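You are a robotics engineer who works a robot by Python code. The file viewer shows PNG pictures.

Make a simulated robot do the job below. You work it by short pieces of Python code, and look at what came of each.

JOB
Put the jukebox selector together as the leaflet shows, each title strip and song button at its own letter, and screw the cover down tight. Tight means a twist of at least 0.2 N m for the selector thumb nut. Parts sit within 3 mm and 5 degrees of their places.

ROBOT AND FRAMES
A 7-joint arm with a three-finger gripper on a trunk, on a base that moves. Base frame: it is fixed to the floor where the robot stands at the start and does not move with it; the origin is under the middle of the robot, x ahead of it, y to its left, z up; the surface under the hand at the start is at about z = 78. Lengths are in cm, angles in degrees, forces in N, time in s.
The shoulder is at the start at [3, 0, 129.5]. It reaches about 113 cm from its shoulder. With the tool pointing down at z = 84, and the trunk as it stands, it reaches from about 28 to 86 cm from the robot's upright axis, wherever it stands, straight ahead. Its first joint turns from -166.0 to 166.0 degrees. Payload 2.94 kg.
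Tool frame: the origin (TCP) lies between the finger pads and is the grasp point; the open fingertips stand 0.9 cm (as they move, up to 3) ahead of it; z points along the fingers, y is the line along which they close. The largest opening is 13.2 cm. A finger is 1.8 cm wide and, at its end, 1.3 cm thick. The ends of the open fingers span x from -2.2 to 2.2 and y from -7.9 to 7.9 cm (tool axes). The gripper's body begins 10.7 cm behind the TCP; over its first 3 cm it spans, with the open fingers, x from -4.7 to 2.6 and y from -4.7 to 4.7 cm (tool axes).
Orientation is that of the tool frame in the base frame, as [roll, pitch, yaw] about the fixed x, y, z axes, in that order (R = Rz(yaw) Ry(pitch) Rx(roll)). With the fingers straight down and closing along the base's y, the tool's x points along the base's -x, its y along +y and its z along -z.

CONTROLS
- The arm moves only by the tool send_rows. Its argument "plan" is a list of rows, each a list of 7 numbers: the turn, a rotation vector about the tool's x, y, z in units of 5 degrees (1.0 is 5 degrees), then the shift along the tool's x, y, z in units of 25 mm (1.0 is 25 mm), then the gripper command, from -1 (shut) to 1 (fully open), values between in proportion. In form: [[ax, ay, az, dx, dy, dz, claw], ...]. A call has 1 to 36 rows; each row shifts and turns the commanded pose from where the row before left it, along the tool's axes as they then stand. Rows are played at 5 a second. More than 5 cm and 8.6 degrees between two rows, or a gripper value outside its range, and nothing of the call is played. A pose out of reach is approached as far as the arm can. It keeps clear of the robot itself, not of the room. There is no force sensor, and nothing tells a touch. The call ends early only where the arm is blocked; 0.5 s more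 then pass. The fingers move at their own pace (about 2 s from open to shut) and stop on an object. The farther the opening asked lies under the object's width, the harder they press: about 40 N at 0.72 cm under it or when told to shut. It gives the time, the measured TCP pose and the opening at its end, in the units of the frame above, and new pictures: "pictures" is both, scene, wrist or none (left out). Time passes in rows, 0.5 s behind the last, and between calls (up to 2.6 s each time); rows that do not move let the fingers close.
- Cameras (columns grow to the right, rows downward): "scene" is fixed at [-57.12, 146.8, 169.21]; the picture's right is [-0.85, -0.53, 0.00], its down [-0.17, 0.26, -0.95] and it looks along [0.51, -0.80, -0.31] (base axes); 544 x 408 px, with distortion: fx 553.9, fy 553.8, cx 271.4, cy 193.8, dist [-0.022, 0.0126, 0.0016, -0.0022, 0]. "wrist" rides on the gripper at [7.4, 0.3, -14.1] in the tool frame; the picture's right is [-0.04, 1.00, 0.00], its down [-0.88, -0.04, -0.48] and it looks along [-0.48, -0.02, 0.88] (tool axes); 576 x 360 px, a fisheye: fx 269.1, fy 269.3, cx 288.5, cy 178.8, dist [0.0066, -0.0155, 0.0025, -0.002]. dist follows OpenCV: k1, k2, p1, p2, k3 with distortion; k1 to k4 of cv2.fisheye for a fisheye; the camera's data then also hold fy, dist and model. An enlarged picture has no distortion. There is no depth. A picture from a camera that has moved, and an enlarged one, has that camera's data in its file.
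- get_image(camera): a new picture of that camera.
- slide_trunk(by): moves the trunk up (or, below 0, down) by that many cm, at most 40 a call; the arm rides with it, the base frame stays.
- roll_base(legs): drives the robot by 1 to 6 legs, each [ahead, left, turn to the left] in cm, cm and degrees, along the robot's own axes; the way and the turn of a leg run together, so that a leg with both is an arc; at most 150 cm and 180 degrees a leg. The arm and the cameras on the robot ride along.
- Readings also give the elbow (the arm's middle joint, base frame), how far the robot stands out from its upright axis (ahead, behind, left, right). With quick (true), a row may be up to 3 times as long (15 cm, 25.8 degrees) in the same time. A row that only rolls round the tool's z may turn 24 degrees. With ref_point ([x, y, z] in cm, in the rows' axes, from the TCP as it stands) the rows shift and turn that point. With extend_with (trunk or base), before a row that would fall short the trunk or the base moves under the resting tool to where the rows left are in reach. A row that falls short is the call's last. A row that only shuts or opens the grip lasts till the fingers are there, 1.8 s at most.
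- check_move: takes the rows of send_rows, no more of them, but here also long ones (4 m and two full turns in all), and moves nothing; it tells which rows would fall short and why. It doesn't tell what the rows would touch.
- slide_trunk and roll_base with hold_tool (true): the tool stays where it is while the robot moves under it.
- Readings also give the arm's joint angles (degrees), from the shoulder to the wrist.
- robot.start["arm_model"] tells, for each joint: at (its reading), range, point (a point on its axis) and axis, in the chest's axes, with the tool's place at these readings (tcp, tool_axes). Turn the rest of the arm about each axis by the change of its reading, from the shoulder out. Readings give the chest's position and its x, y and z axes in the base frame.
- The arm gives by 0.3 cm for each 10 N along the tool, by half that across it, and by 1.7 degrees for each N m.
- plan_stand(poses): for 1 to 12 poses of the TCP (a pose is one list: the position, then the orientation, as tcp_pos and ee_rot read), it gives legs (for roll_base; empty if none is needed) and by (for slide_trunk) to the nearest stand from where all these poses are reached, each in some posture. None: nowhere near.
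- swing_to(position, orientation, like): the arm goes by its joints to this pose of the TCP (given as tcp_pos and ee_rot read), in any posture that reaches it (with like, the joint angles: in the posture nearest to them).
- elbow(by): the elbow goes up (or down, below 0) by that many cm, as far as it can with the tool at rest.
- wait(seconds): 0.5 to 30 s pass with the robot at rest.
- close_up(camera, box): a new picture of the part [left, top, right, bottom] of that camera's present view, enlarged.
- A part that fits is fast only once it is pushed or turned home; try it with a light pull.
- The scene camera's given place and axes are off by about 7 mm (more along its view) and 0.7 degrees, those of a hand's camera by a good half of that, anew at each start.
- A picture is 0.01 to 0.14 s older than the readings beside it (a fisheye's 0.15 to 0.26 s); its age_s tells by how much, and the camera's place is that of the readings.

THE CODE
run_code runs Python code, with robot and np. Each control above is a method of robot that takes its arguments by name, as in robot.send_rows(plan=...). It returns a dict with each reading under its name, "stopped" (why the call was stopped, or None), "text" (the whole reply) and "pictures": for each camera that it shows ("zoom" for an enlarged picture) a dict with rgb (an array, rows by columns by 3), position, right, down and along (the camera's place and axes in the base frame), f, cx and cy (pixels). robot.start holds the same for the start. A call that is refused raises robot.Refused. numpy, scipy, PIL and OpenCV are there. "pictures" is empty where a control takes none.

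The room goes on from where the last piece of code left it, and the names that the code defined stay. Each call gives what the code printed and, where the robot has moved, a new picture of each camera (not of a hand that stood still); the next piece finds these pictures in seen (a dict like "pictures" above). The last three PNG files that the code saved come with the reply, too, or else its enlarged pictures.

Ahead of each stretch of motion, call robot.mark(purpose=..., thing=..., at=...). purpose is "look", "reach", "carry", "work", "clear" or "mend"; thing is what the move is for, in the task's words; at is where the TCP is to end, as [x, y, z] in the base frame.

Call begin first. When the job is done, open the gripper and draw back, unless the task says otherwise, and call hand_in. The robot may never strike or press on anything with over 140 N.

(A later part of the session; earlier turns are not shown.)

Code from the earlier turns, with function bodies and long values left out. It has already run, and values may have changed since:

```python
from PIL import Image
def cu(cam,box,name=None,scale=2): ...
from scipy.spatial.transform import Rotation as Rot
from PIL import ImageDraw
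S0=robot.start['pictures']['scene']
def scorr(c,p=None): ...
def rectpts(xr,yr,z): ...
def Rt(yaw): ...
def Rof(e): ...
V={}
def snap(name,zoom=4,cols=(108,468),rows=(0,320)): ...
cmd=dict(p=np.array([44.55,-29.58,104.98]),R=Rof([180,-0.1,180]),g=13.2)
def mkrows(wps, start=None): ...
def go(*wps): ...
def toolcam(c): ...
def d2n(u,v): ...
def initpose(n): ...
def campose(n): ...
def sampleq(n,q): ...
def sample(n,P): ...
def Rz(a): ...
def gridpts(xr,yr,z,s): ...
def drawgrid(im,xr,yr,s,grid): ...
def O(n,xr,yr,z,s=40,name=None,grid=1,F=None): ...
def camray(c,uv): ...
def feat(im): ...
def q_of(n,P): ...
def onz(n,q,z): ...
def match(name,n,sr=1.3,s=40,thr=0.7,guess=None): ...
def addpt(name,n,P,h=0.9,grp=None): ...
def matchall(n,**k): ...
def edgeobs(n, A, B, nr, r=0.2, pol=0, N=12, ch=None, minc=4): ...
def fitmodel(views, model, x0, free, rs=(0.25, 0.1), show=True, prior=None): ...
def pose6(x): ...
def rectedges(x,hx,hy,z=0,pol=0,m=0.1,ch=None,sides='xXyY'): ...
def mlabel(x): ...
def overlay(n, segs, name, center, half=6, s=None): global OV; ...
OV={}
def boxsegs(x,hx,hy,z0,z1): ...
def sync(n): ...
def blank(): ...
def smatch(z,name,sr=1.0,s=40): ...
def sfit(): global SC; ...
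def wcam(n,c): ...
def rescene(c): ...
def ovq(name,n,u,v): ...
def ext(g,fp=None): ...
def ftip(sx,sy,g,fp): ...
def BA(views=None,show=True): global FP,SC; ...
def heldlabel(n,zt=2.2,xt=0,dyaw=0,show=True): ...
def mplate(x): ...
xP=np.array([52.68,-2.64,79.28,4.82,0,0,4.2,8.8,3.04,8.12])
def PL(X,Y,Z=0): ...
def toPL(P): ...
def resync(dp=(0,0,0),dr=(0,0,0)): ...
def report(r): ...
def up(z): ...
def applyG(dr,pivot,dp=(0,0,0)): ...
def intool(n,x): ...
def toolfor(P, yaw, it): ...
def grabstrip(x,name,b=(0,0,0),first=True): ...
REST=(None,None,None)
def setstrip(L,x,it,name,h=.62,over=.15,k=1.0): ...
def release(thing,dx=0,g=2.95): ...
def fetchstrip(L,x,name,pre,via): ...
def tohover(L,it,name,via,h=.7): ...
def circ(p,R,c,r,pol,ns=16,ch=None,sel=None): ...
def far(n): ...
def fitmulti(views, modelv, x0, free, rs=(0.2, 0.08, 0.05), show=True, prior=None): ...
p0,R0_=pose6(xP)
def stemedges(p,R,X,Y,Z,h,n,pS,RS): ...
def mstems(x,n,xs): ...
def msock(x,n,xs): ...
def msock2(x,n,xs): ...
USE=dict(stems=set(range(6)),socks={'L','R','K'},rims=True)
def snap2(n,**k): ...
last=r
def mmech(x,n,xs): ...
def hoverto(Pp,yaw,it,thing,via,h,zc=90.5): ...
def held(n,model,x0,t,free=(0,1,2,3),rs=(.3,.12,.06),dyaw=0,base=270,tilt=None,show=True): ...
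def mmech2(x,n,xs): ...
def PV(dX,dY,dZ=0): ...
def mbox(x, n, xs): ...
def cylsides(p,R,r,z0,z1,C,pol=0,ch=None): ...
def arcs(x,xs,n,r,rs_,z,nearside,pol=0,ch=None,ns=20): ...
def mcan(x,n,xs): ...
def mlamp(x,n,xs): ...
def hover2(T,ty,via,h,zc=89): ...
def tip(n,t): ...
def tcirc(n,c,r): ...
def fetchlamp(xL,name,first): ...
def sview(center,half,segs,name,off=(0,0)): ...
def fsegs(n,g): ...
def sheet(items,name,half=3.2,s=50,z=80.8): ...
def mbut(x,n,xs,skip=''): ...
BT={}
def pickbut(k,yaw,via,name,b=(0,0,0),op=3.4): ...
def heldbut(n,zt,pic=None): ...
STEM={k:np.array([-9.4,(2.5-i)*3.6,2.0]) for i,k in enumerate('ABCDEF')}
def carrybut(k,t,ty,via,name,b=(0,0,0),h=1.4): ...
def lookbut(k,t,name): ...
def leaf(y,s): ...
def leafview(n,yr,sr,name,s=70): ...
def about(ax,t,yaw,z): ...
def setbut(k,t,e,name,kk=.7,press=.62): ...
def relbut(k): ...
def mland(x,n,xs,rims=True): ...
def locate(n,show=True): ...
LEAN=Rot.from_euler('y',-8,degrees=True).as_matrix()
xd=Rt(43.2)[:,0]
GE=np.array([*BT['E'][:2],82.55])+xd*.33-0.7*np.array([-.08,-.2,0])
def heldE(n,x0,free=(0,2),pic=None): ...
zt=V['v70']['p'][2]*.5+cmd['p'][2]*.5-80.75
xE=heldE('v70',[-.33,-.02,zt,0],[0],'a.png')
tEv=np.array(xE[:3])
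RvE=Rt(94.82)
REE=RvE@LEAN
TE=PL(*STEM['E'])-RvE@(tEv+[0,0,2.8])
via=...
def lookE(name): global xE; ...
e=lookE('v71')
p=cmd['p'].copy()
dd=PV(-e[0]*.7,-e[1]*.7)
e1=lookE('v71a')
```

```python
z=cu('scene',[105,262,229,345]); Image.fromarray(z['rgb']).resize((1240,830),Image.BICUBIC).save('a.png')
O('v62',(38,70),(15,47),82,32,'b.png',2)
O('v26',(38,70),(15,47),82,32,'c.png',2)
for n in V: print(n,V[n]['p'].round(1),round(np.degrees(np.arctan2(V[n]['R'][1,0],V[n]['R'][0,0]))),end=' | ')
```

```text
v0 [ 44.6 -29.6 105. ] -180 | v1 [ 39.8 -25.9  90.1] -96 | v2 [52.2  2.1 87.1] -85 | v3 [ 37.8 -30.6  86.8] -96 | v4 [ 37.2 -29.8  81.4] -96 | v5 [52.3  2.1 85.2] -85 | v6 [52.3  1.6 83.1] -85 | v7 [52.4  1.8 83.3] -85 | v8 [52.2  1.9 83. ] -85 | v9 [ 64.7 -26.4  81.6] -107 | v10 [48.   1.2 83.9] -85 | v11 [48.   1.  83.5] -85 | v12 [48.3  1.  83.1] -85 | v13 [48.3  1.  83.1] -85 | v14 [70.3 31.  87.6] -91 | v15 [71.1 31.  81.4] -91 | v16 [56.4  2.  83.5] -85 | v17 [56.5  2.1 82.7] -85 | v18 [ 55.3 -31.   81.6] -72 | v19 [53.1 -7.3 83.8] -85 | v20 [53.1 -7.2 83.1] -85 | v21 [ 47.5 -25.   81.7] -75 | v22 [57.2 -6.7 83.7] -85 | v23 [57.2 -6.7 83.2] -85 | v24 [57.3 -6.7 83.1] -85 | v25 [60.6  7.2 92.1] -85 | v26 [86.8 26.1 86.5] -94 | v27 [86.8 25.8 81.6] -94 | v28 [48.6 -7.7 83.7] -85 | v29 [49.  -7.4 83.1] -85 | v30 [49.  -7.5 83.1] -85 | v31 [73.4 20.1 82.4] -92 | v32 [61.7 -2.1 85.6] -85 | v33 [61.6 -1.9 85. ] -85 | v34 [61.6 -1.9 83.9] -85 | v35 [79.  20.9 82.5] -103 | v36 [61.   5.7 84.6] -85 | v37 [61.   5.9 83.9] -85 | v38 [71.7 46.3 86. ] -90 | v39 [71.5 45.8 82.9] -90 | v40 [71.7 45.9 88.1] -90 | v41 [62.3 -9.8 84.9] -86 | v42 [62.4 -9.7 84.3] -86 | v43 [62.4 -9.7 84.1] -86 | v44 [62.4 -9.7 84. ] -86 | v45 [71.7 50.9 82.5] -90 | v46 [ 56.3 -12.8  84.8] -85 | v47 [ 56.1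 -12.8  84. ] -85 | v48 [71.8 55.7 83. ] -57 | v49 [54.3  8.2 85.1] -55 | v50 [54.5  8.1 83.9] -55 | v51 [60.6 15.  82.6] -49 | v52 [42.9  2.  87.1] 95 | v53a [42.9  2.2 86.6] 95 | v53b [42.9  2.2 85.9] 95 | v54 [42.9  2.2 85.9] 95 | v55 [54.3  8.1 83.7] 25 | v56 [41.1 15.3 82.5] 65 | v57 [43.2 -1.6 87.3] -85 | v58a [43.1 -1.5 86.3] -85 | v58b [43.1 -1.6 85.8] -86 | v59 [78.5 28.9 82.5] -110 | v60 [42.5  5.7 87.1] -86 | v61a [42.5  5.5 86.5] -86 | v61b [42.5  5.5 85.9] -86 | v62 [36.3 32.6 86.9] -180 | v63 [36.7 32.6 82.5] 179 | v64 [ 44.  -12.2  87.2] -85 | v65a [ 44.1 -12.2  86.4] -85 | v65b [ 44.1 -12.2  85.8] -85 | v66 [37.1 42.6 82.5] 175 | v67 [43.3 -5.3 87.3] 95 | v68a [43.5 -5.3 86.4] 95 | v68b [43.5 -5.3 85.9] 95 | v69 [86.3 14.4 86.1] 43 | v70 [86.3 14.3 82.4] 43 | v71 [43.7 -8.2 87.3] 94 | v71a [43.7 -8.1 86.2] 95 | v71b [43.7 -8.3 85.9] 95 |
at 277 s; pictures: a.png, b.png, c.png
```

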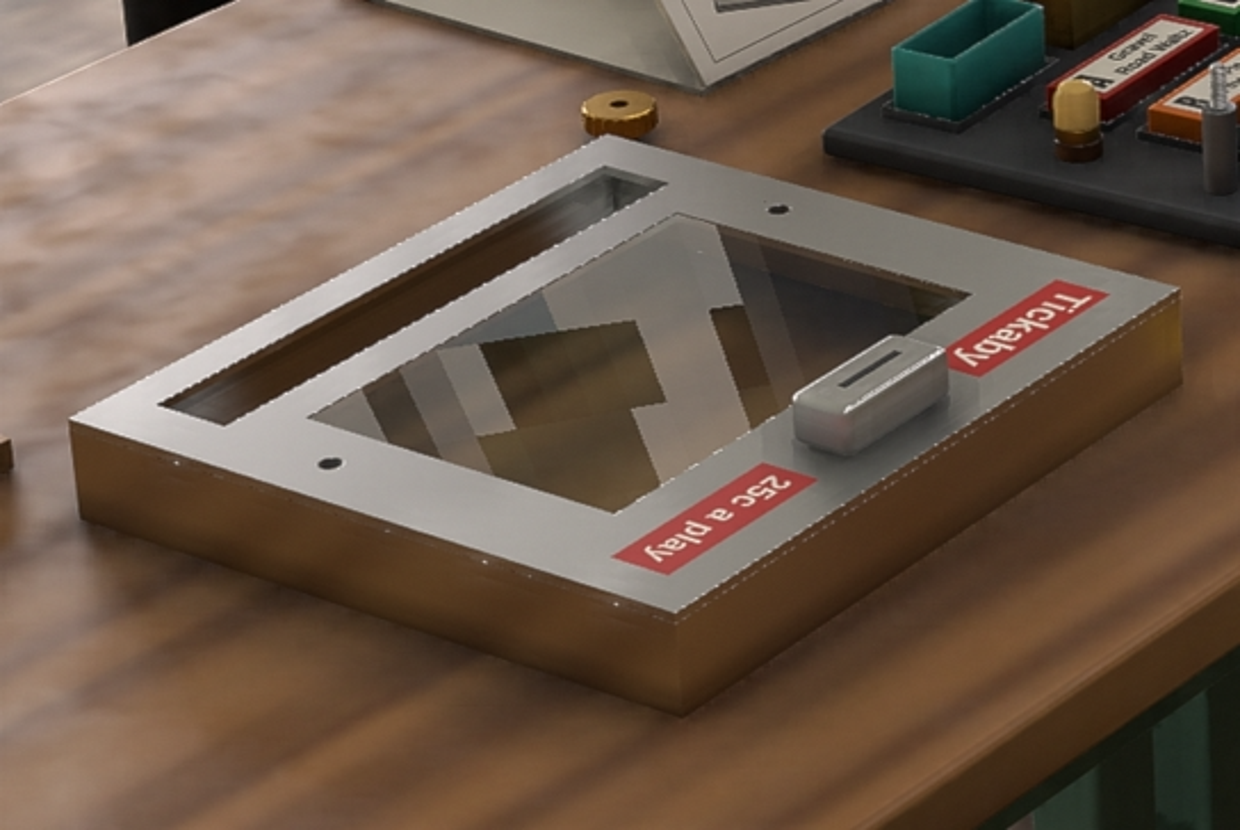

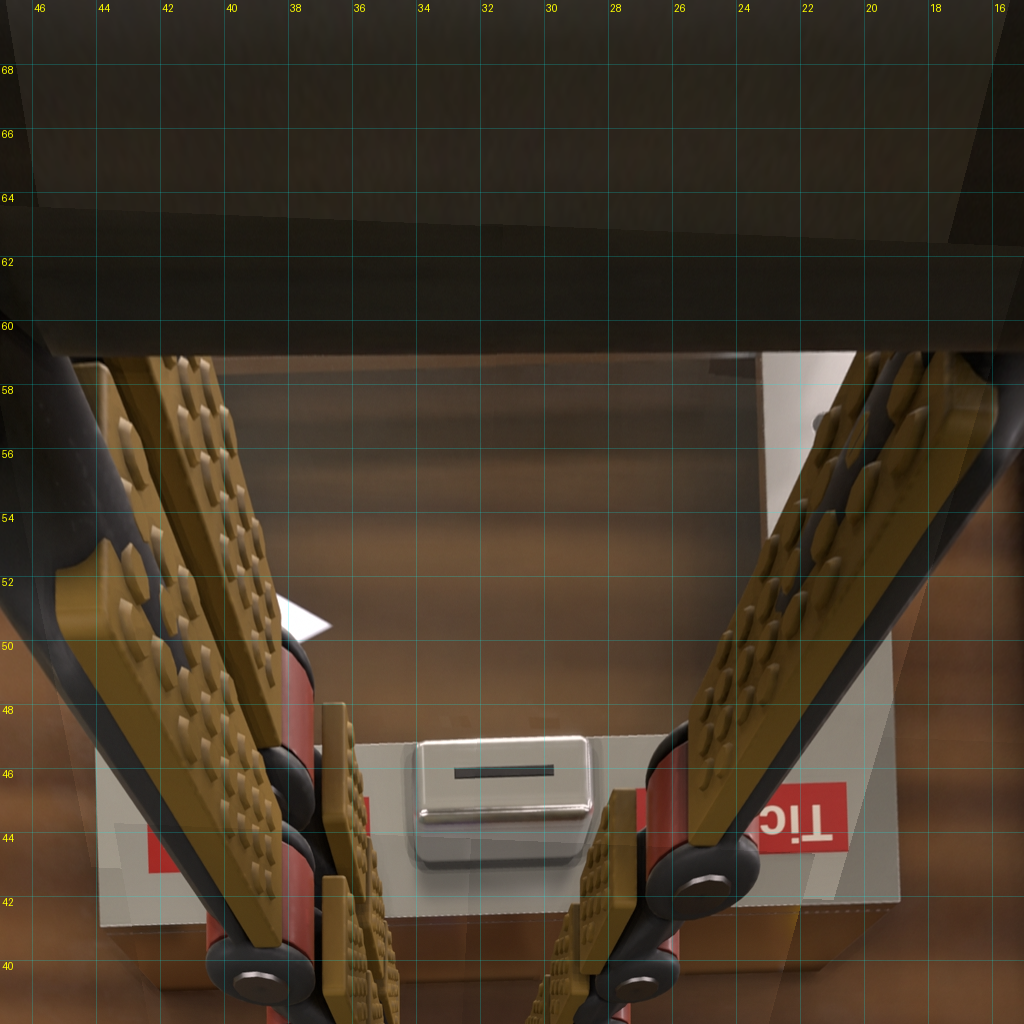

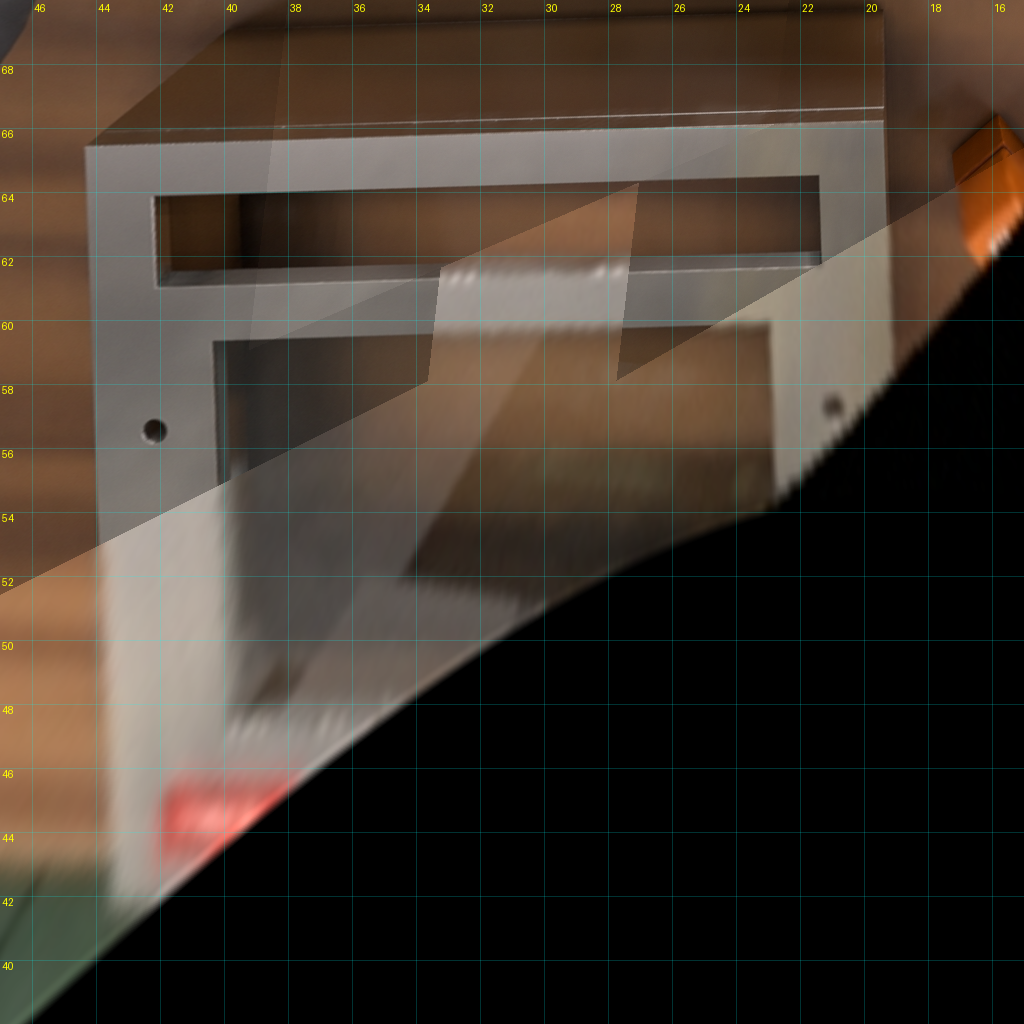

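```python
z=cu('scene',[140,172,250,268]); Image.fromarray(z['rgb']).resize((1320,1152),Image.BICUBIC).save('a.png')
z=cu('scene',[160,215,240,268]); Image.fromarray(z['rgb']).resize((1360,900),Image.BICUBIC).save('b.png')
z=cu('wrist',[440,110,576,350]); Image.fromarray(np.rot90(z['rgb'],1)).resize((1440,816),Image.BICUBIC).save('c.png')
```

```text
at 277 s; pictures: a.png, b.png, c.png
```

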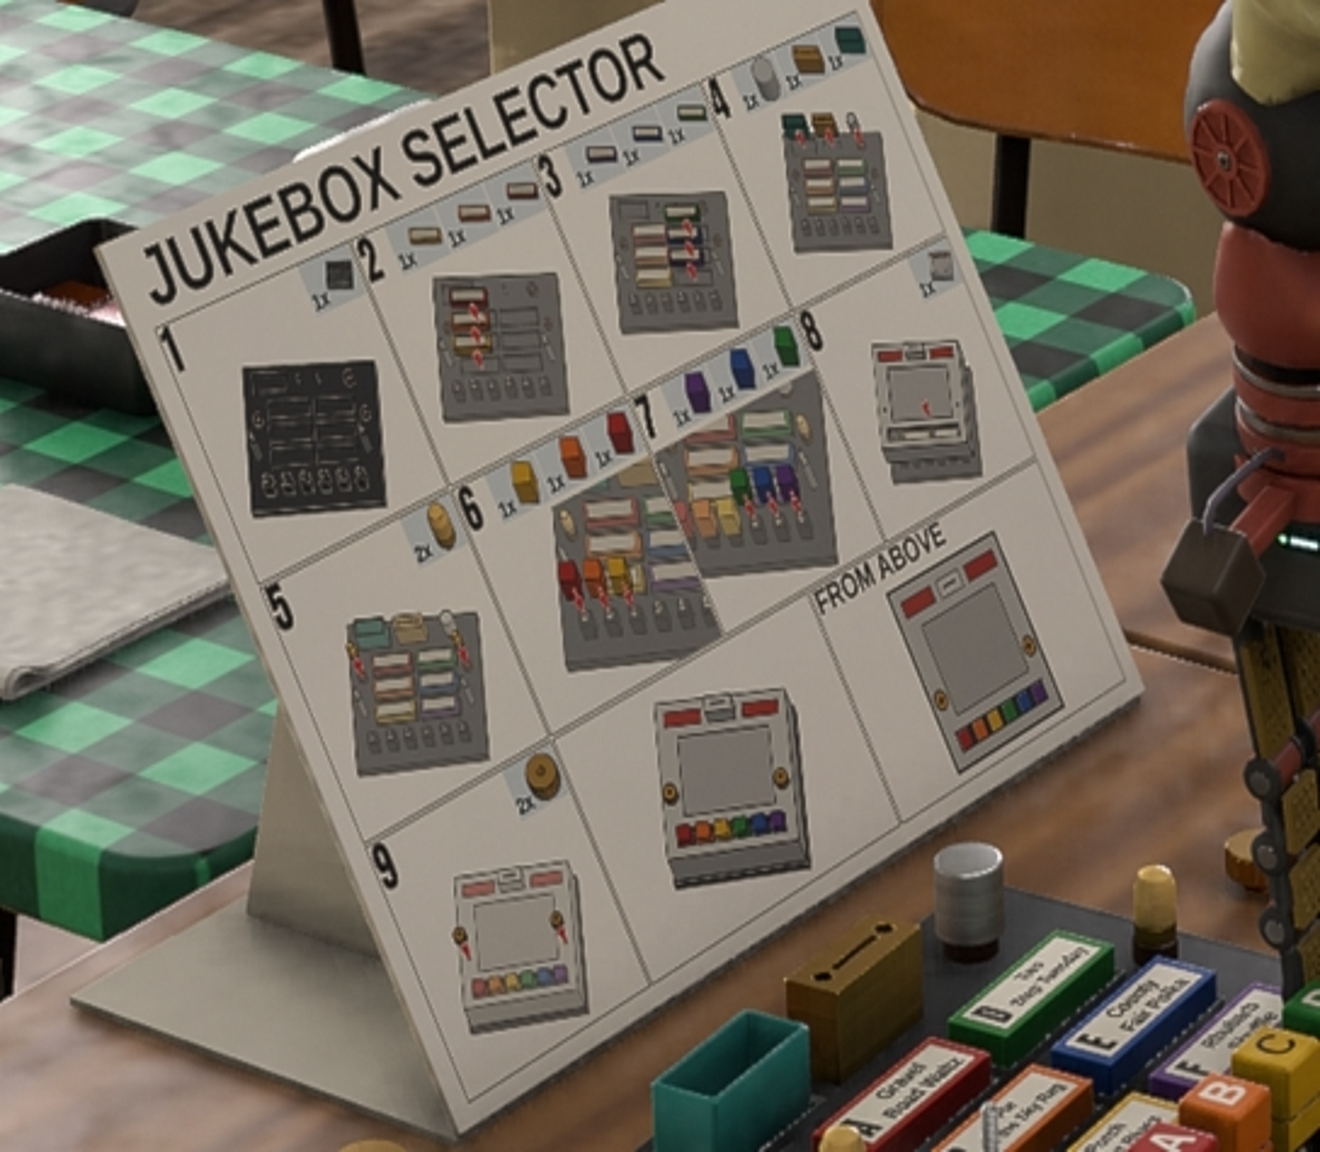

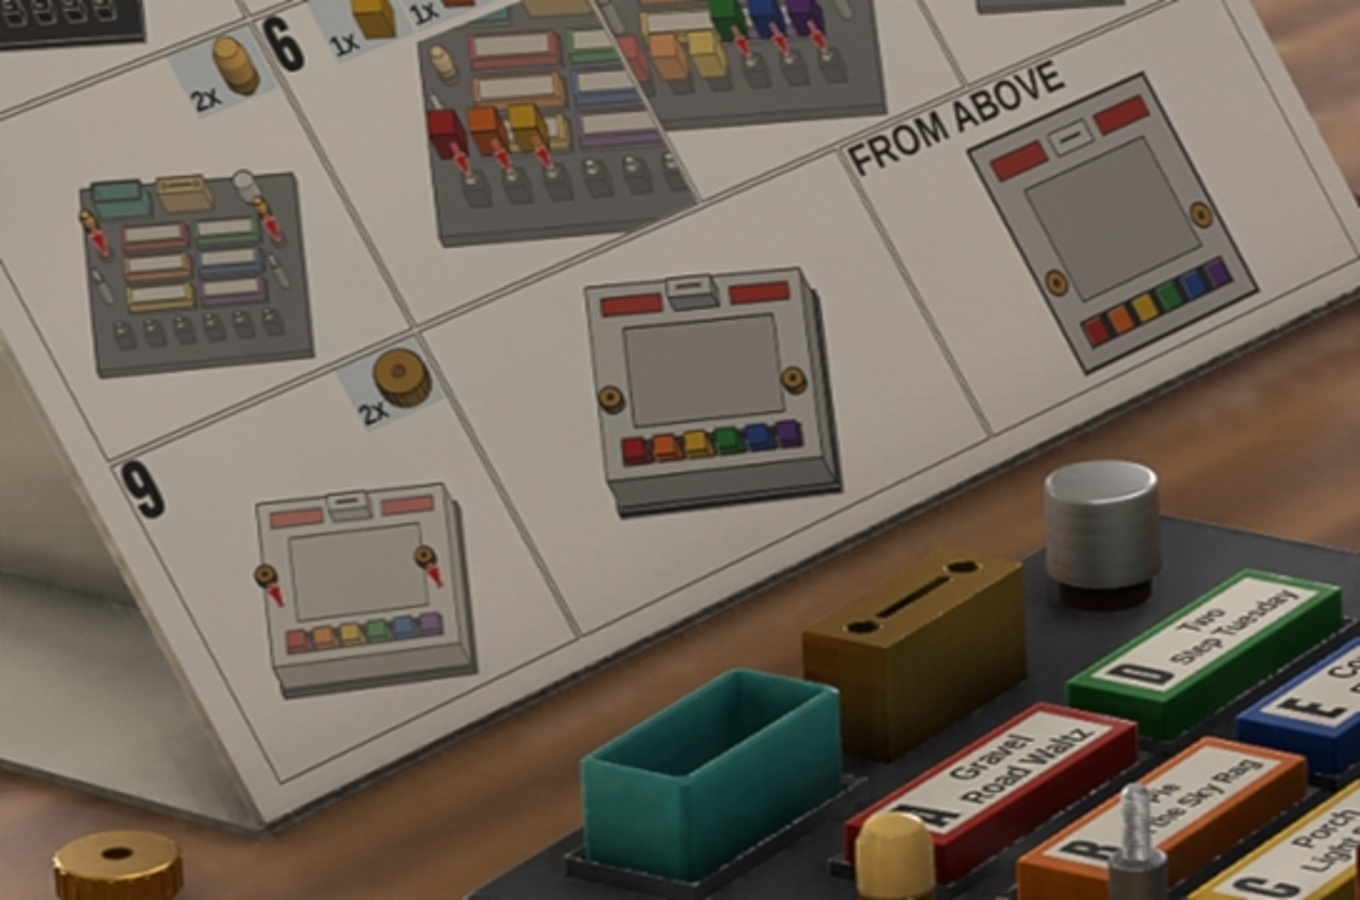

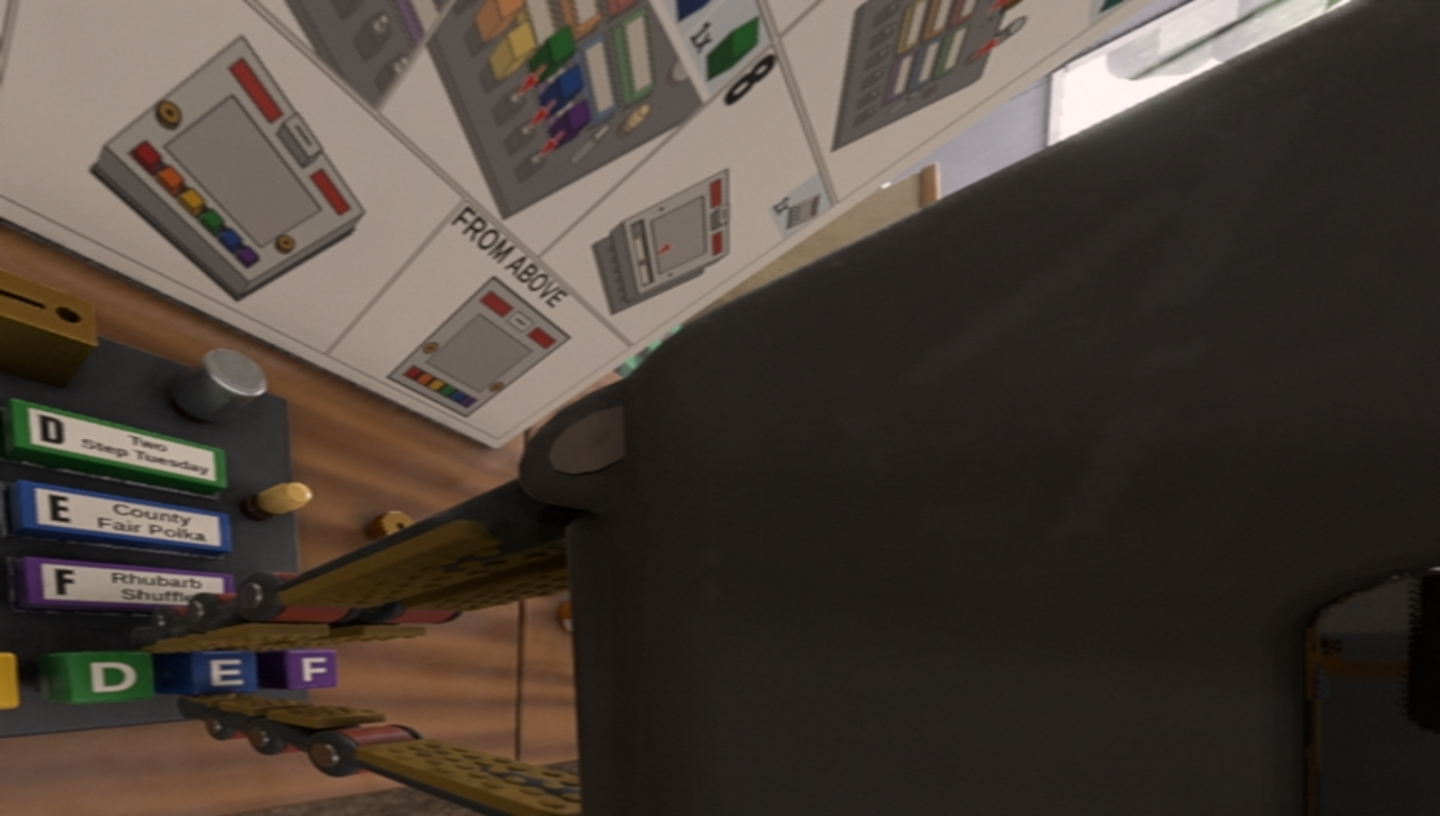

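```python
def montage(files,out,cols=3,size=500):
    ims=[Image.open(f).resize((size,size),Image.LANCZOS) for f in files]; rows=(len(ims)+cols-1)//cols
    I=Image.new('RGB',(cols*size,rows*size))
    for i,m in enumerate(ims): I.paste(m,((i%cols)*size,(i//cols)*size))
    I.save(out)
def postsegs(X,Y,C,rp=.55,zs=3.8,rs=.27,zt=5.6):
    p=PL(X,Y,0); return cylsides(p,R0_,rp,0,zs,C)+cylsides(p,R0_,rs,zs,zt,C)+circ(p,R0_,(0,0,zs),rp,0,24)+circ(p,R0_,(0,0,zt),rs,0,24)
for sgn,names,out in [(-1,['v19','v22','v28','v41','v46','v64'],'a.png'),(1,['v52','v60','v55','v49','v25','v67'],'b.png')]:
    fs=[]
    for n in names:
        overlay(n,postsegs(-3.05,10.5*sgn,campose(n)[0]),'t_%s.png'%n,PL(-3.05,10.5*sgn,3.2),2.6); fs.append('t_%s.png'%n)
    montage(fs,out)
sview(PL(-3.05,10.5,3),3,postsegs(-3.05,10.5,scorr(S0)['position']),'c.png')
```

```text
at 277 s; pictures: t_v67.png, b.png, c.png
```

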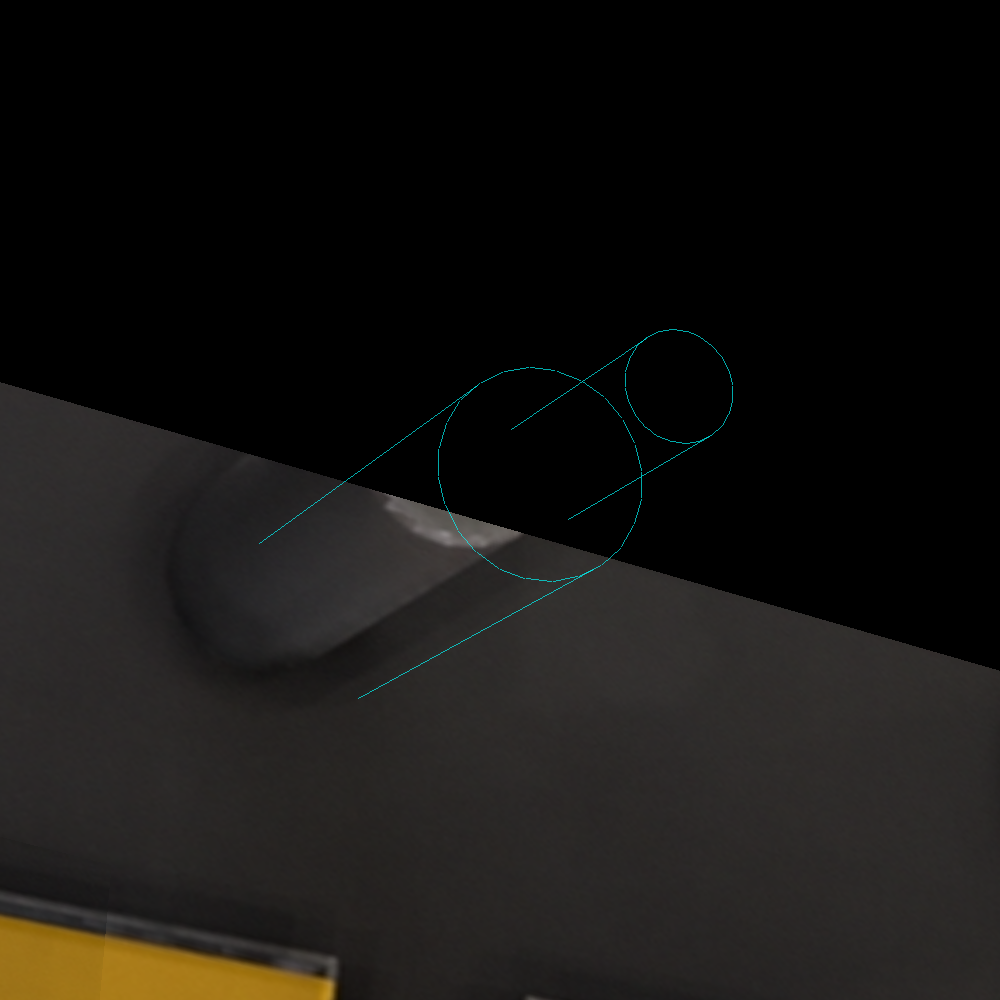

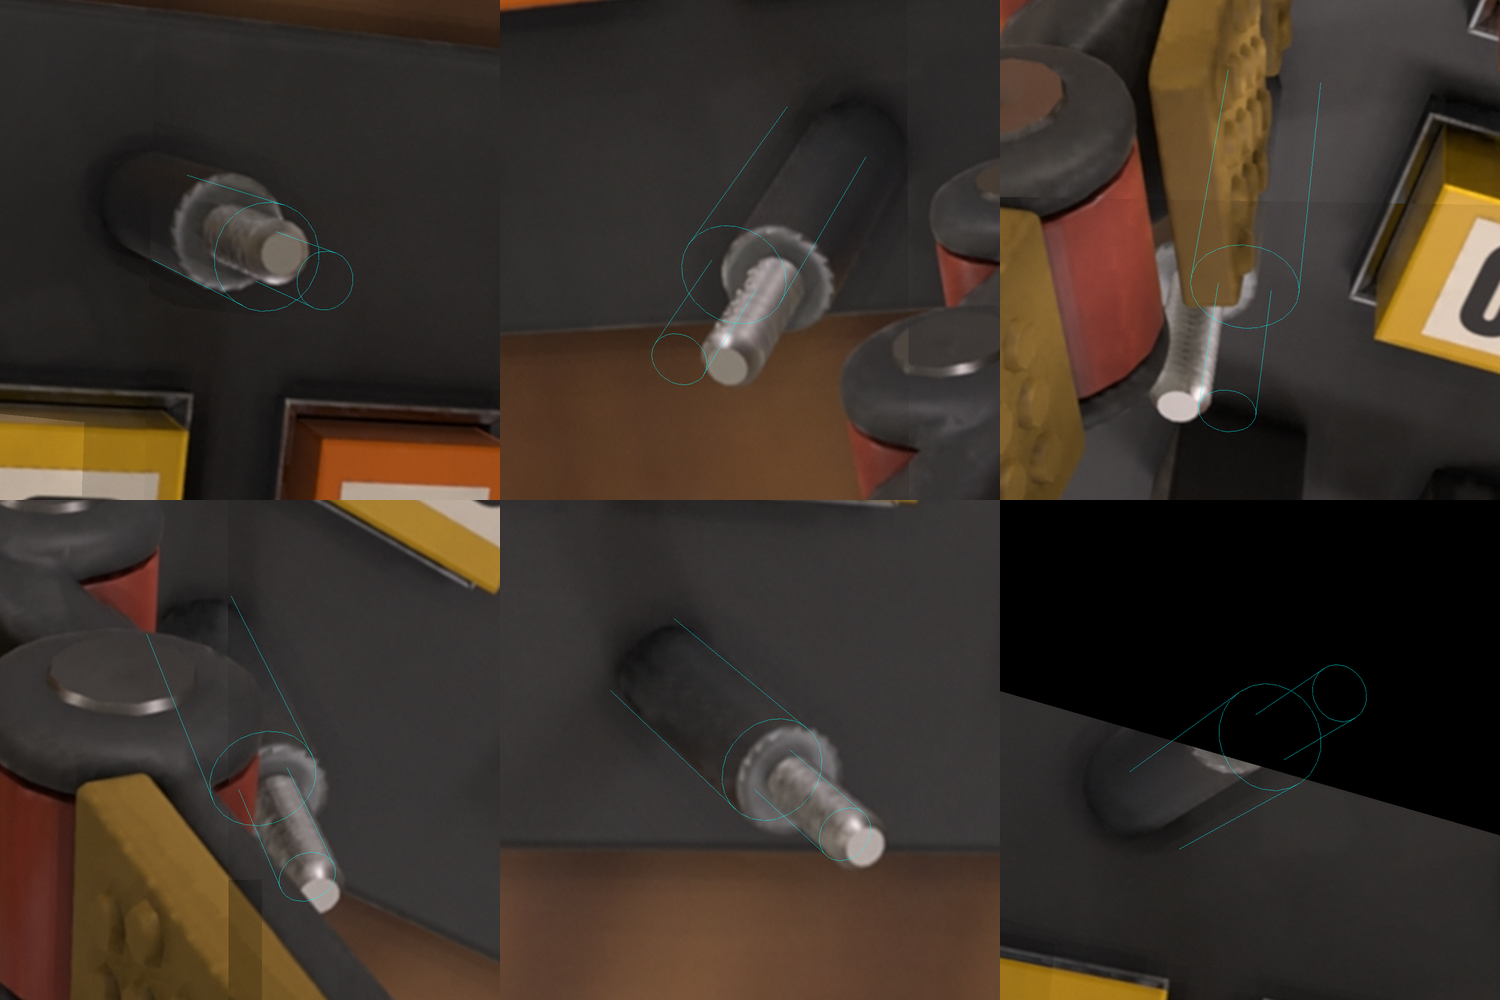

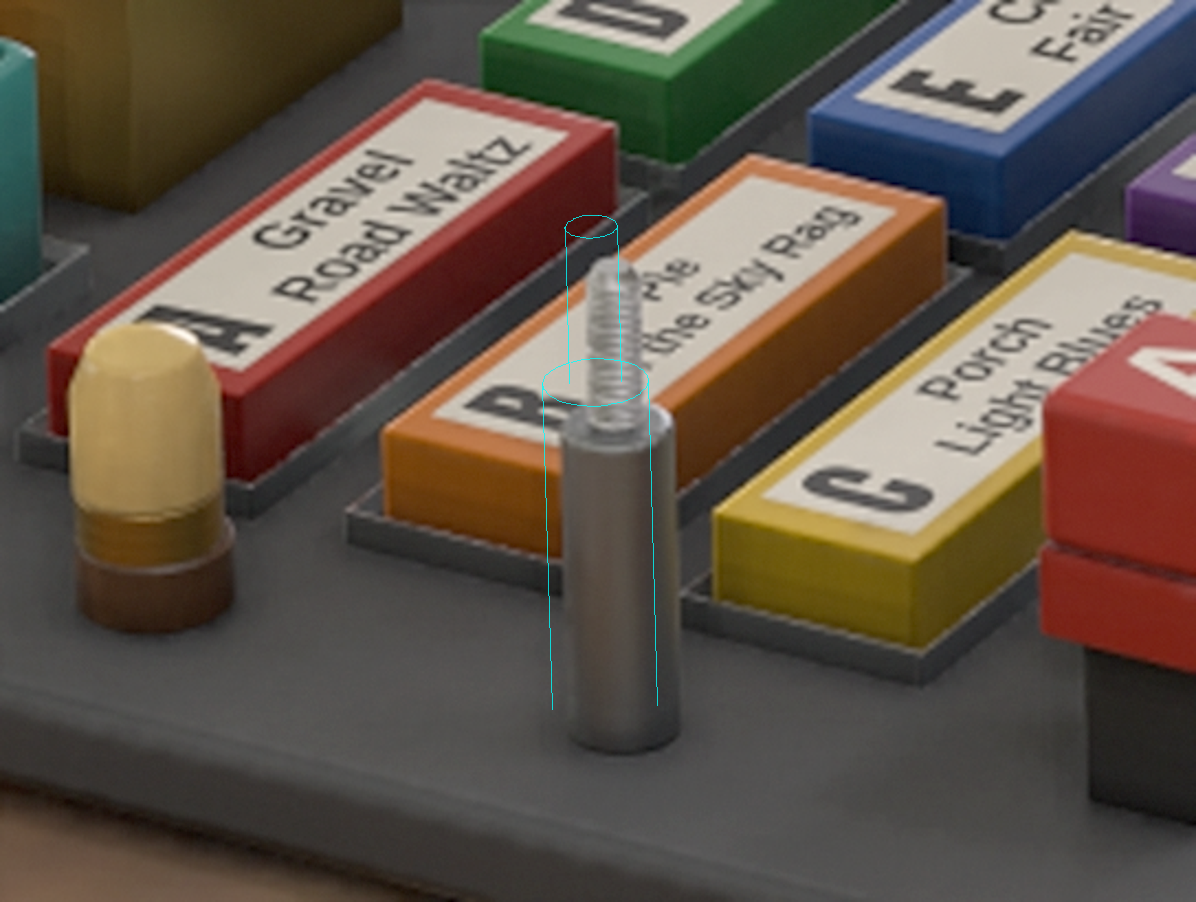

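```python
def trirays(rays):
    A=np.zeros((3,3)); b=np.zeros(3)
    for C,d in rays:
        M=np.eye(3)-np.outer(d,d); A+=M; b+=M@C
    P=np.linalg.solve(A,b); return P,[round(float(np.linalg.norm(np.cross(P-C,d))),3) for C,d in rays]
obs={'v52':(283,252),'v60':(229,366),'v55':(177,406),'v25':(365,346),'v49':(321,394)}
P,res=trirays([OV['t_%s.png'%n](2*u,2*v) for n,(u,v) in obs.items()]); print(toPL(P),res)
obs={'v52':(228,232),'v60':(277,279),'v25':(289,278)}
P,res=trirays([OV['t_%s.png'%n](2*u,2*v) for n,(u,v) in obs.items()]); print(toPL(P),res)
fs=[]
for n in ['v19','v22','v28','v41','v46','v64']:
    overlay(n,postsegs(-3.5,-10.6,campose(n)[0],.6,3.6,.17,5.3),'t_%s.png'%n,PL(-3.5,-10.6,3.2),2.6); fs.append('t_%s.png'%n)
Image.new('RGB',(4,4)).save('z.png');Image.new('RGB',(4,4)).save('z2.png');montage(fs,'a.png')
```

```text
[-3.43 10.77  5.31] [0.073, 0.032, 0.166, 0.041, 0.055]
[-3.4  10.7   3.52] [0.004, 0.009, 0.009]
at 277 s; pictures: t_v46.png, t_v64.png, a.png
```

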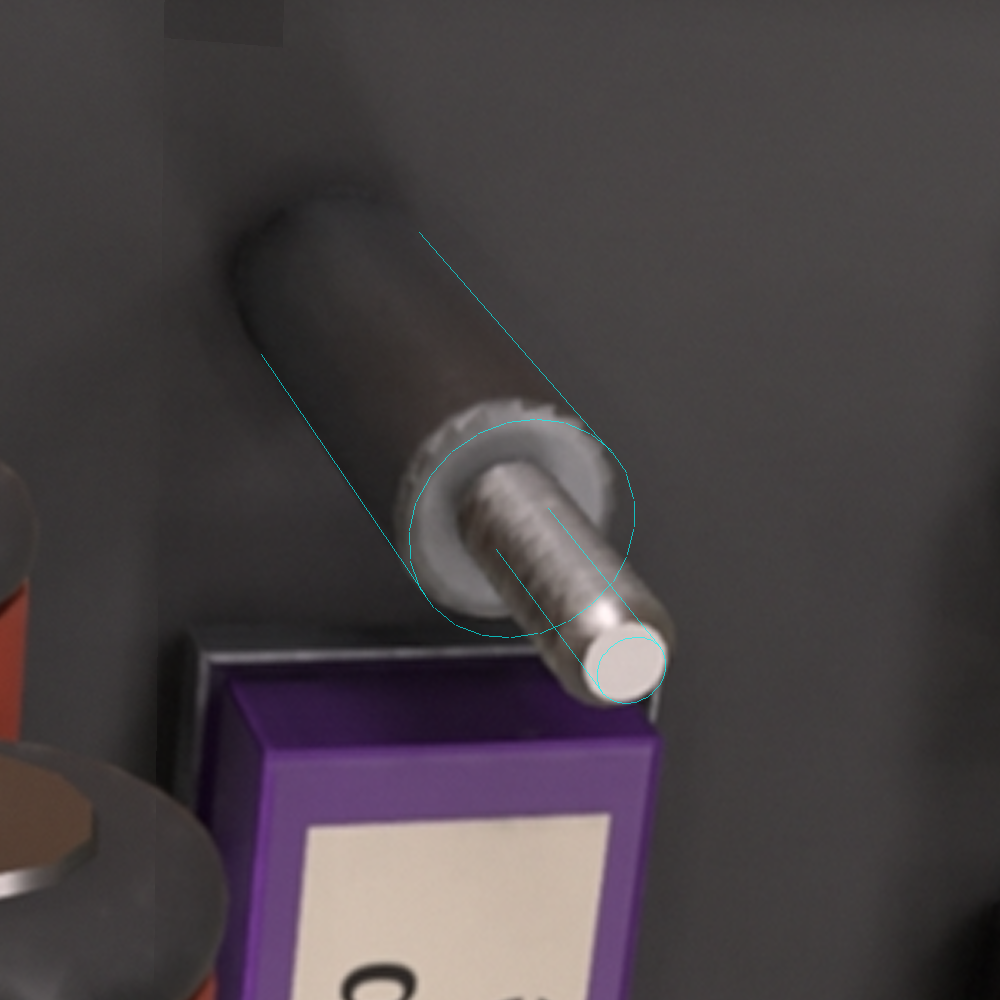

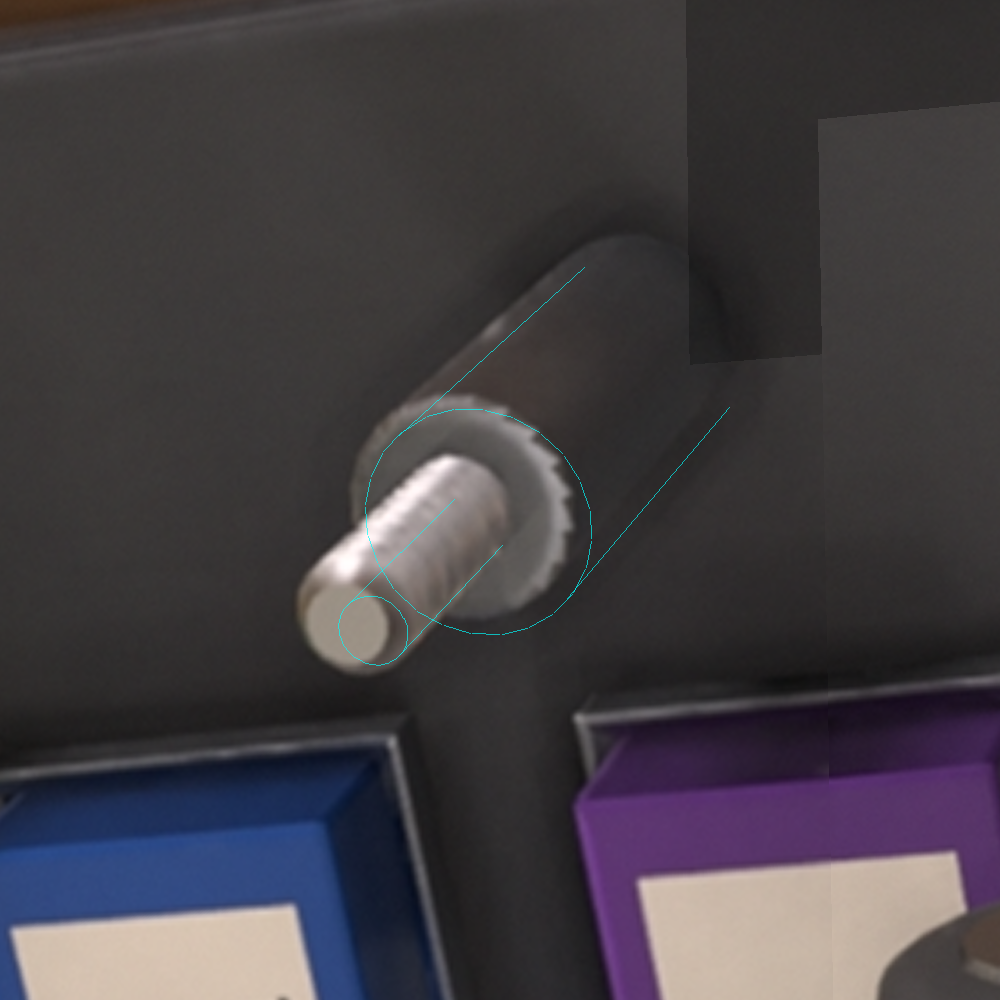

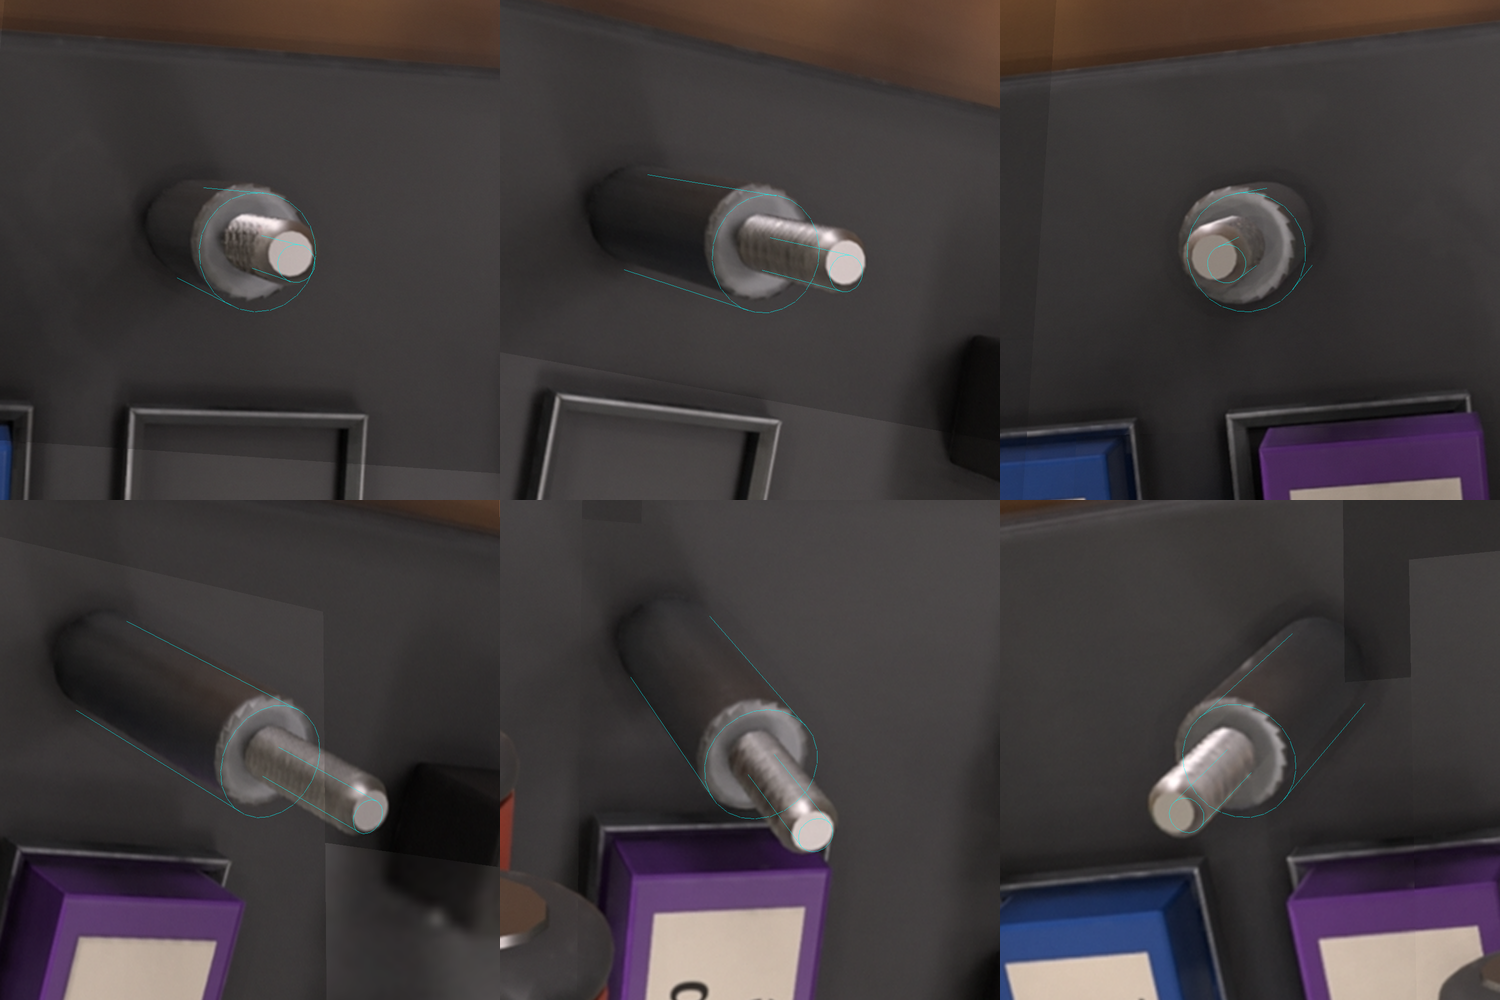

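```python
obs={'v19':(290,254),'v22':(345,262),'v28':(214,257),'v41':(370,311),'v46':(312,331),'v64':(173,311)}
P,res=trirays([OV['t_%s.png'%n](2*u,2*v) for n,(u,v) in obs.items()]); print(toPL(P),res)
STUD={'L':np.array([-3.4,10.7]),'R':np.array([-3.4,-10.7])}
# cover model: origin = top surface, in plate-like axes; params: pose6, X0(-),X1(+),hy,H,slotX0,slotX1,slotY,winX0,winX1,winY,holeX,holeY,holer
def covsegs(x):
    p,R=pose6(x); S=[]
    def rect(a,b,h,z=0):
        c=[(a,-h),(a,h),(b,h),(b,-h)]
        return [(p+R@[*c[i],z],p+R@[*c[(i+1)%4],z]) for i in range(4)]
    S+=rect(x[6],x[7],x[8])+rect(x[6],x[7],x[8],-x[9])+rect(x[10],x[11],x[12])+rect(x[13],x[14],x[15])
    for s in(1,-1): S+=circ(p,R,(x[16],s*x[17],0),x[18],0,16)
    return S
xC=np.array([53.5,31.5,81.9,181.6,0,0,-12.4,11.9,12.5,3.95,-10.8,-8.0,10.4,-6.2,6.6,8.7,-3.4,10.7,.37])
fs=[]
for n in ['v14','v15','v25','v26','v38','v40','v55','v62','v66','v51','v56','v59']:
    im=O(n,(39,69),(16,46),81.9,20); I=Image.fromarray(im); d=ImageDraw.Draw(I,'RGBA')
    C=campose(n)[0]
    for a,b,*_ in covsegs(xC):
        q=[C+(P-C)*(81.9-C[2])/(P[2]-C[2]) for P in (a,b)]
        d.line([((46-P[1])*20,(69-P[0])*20) for P in q],fill=(0,255,255,150))
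    d.text((5,5),n); I.save('t_%s.png'%n); fs.append('t_%s.png'%n)
Image.new('RGB',(4,4)).save('z.png');montage(fs[:6],'a.png',3,600);montage(fs[6:],'b.png',3,600)
```

```text
[ -3.41 -10.69   5.4 ] [0.002, 0.015, 0.015, 0.004, 0.004, 0.005]
at 277 s; pictures: t_v59.png, a.png, b.png
```

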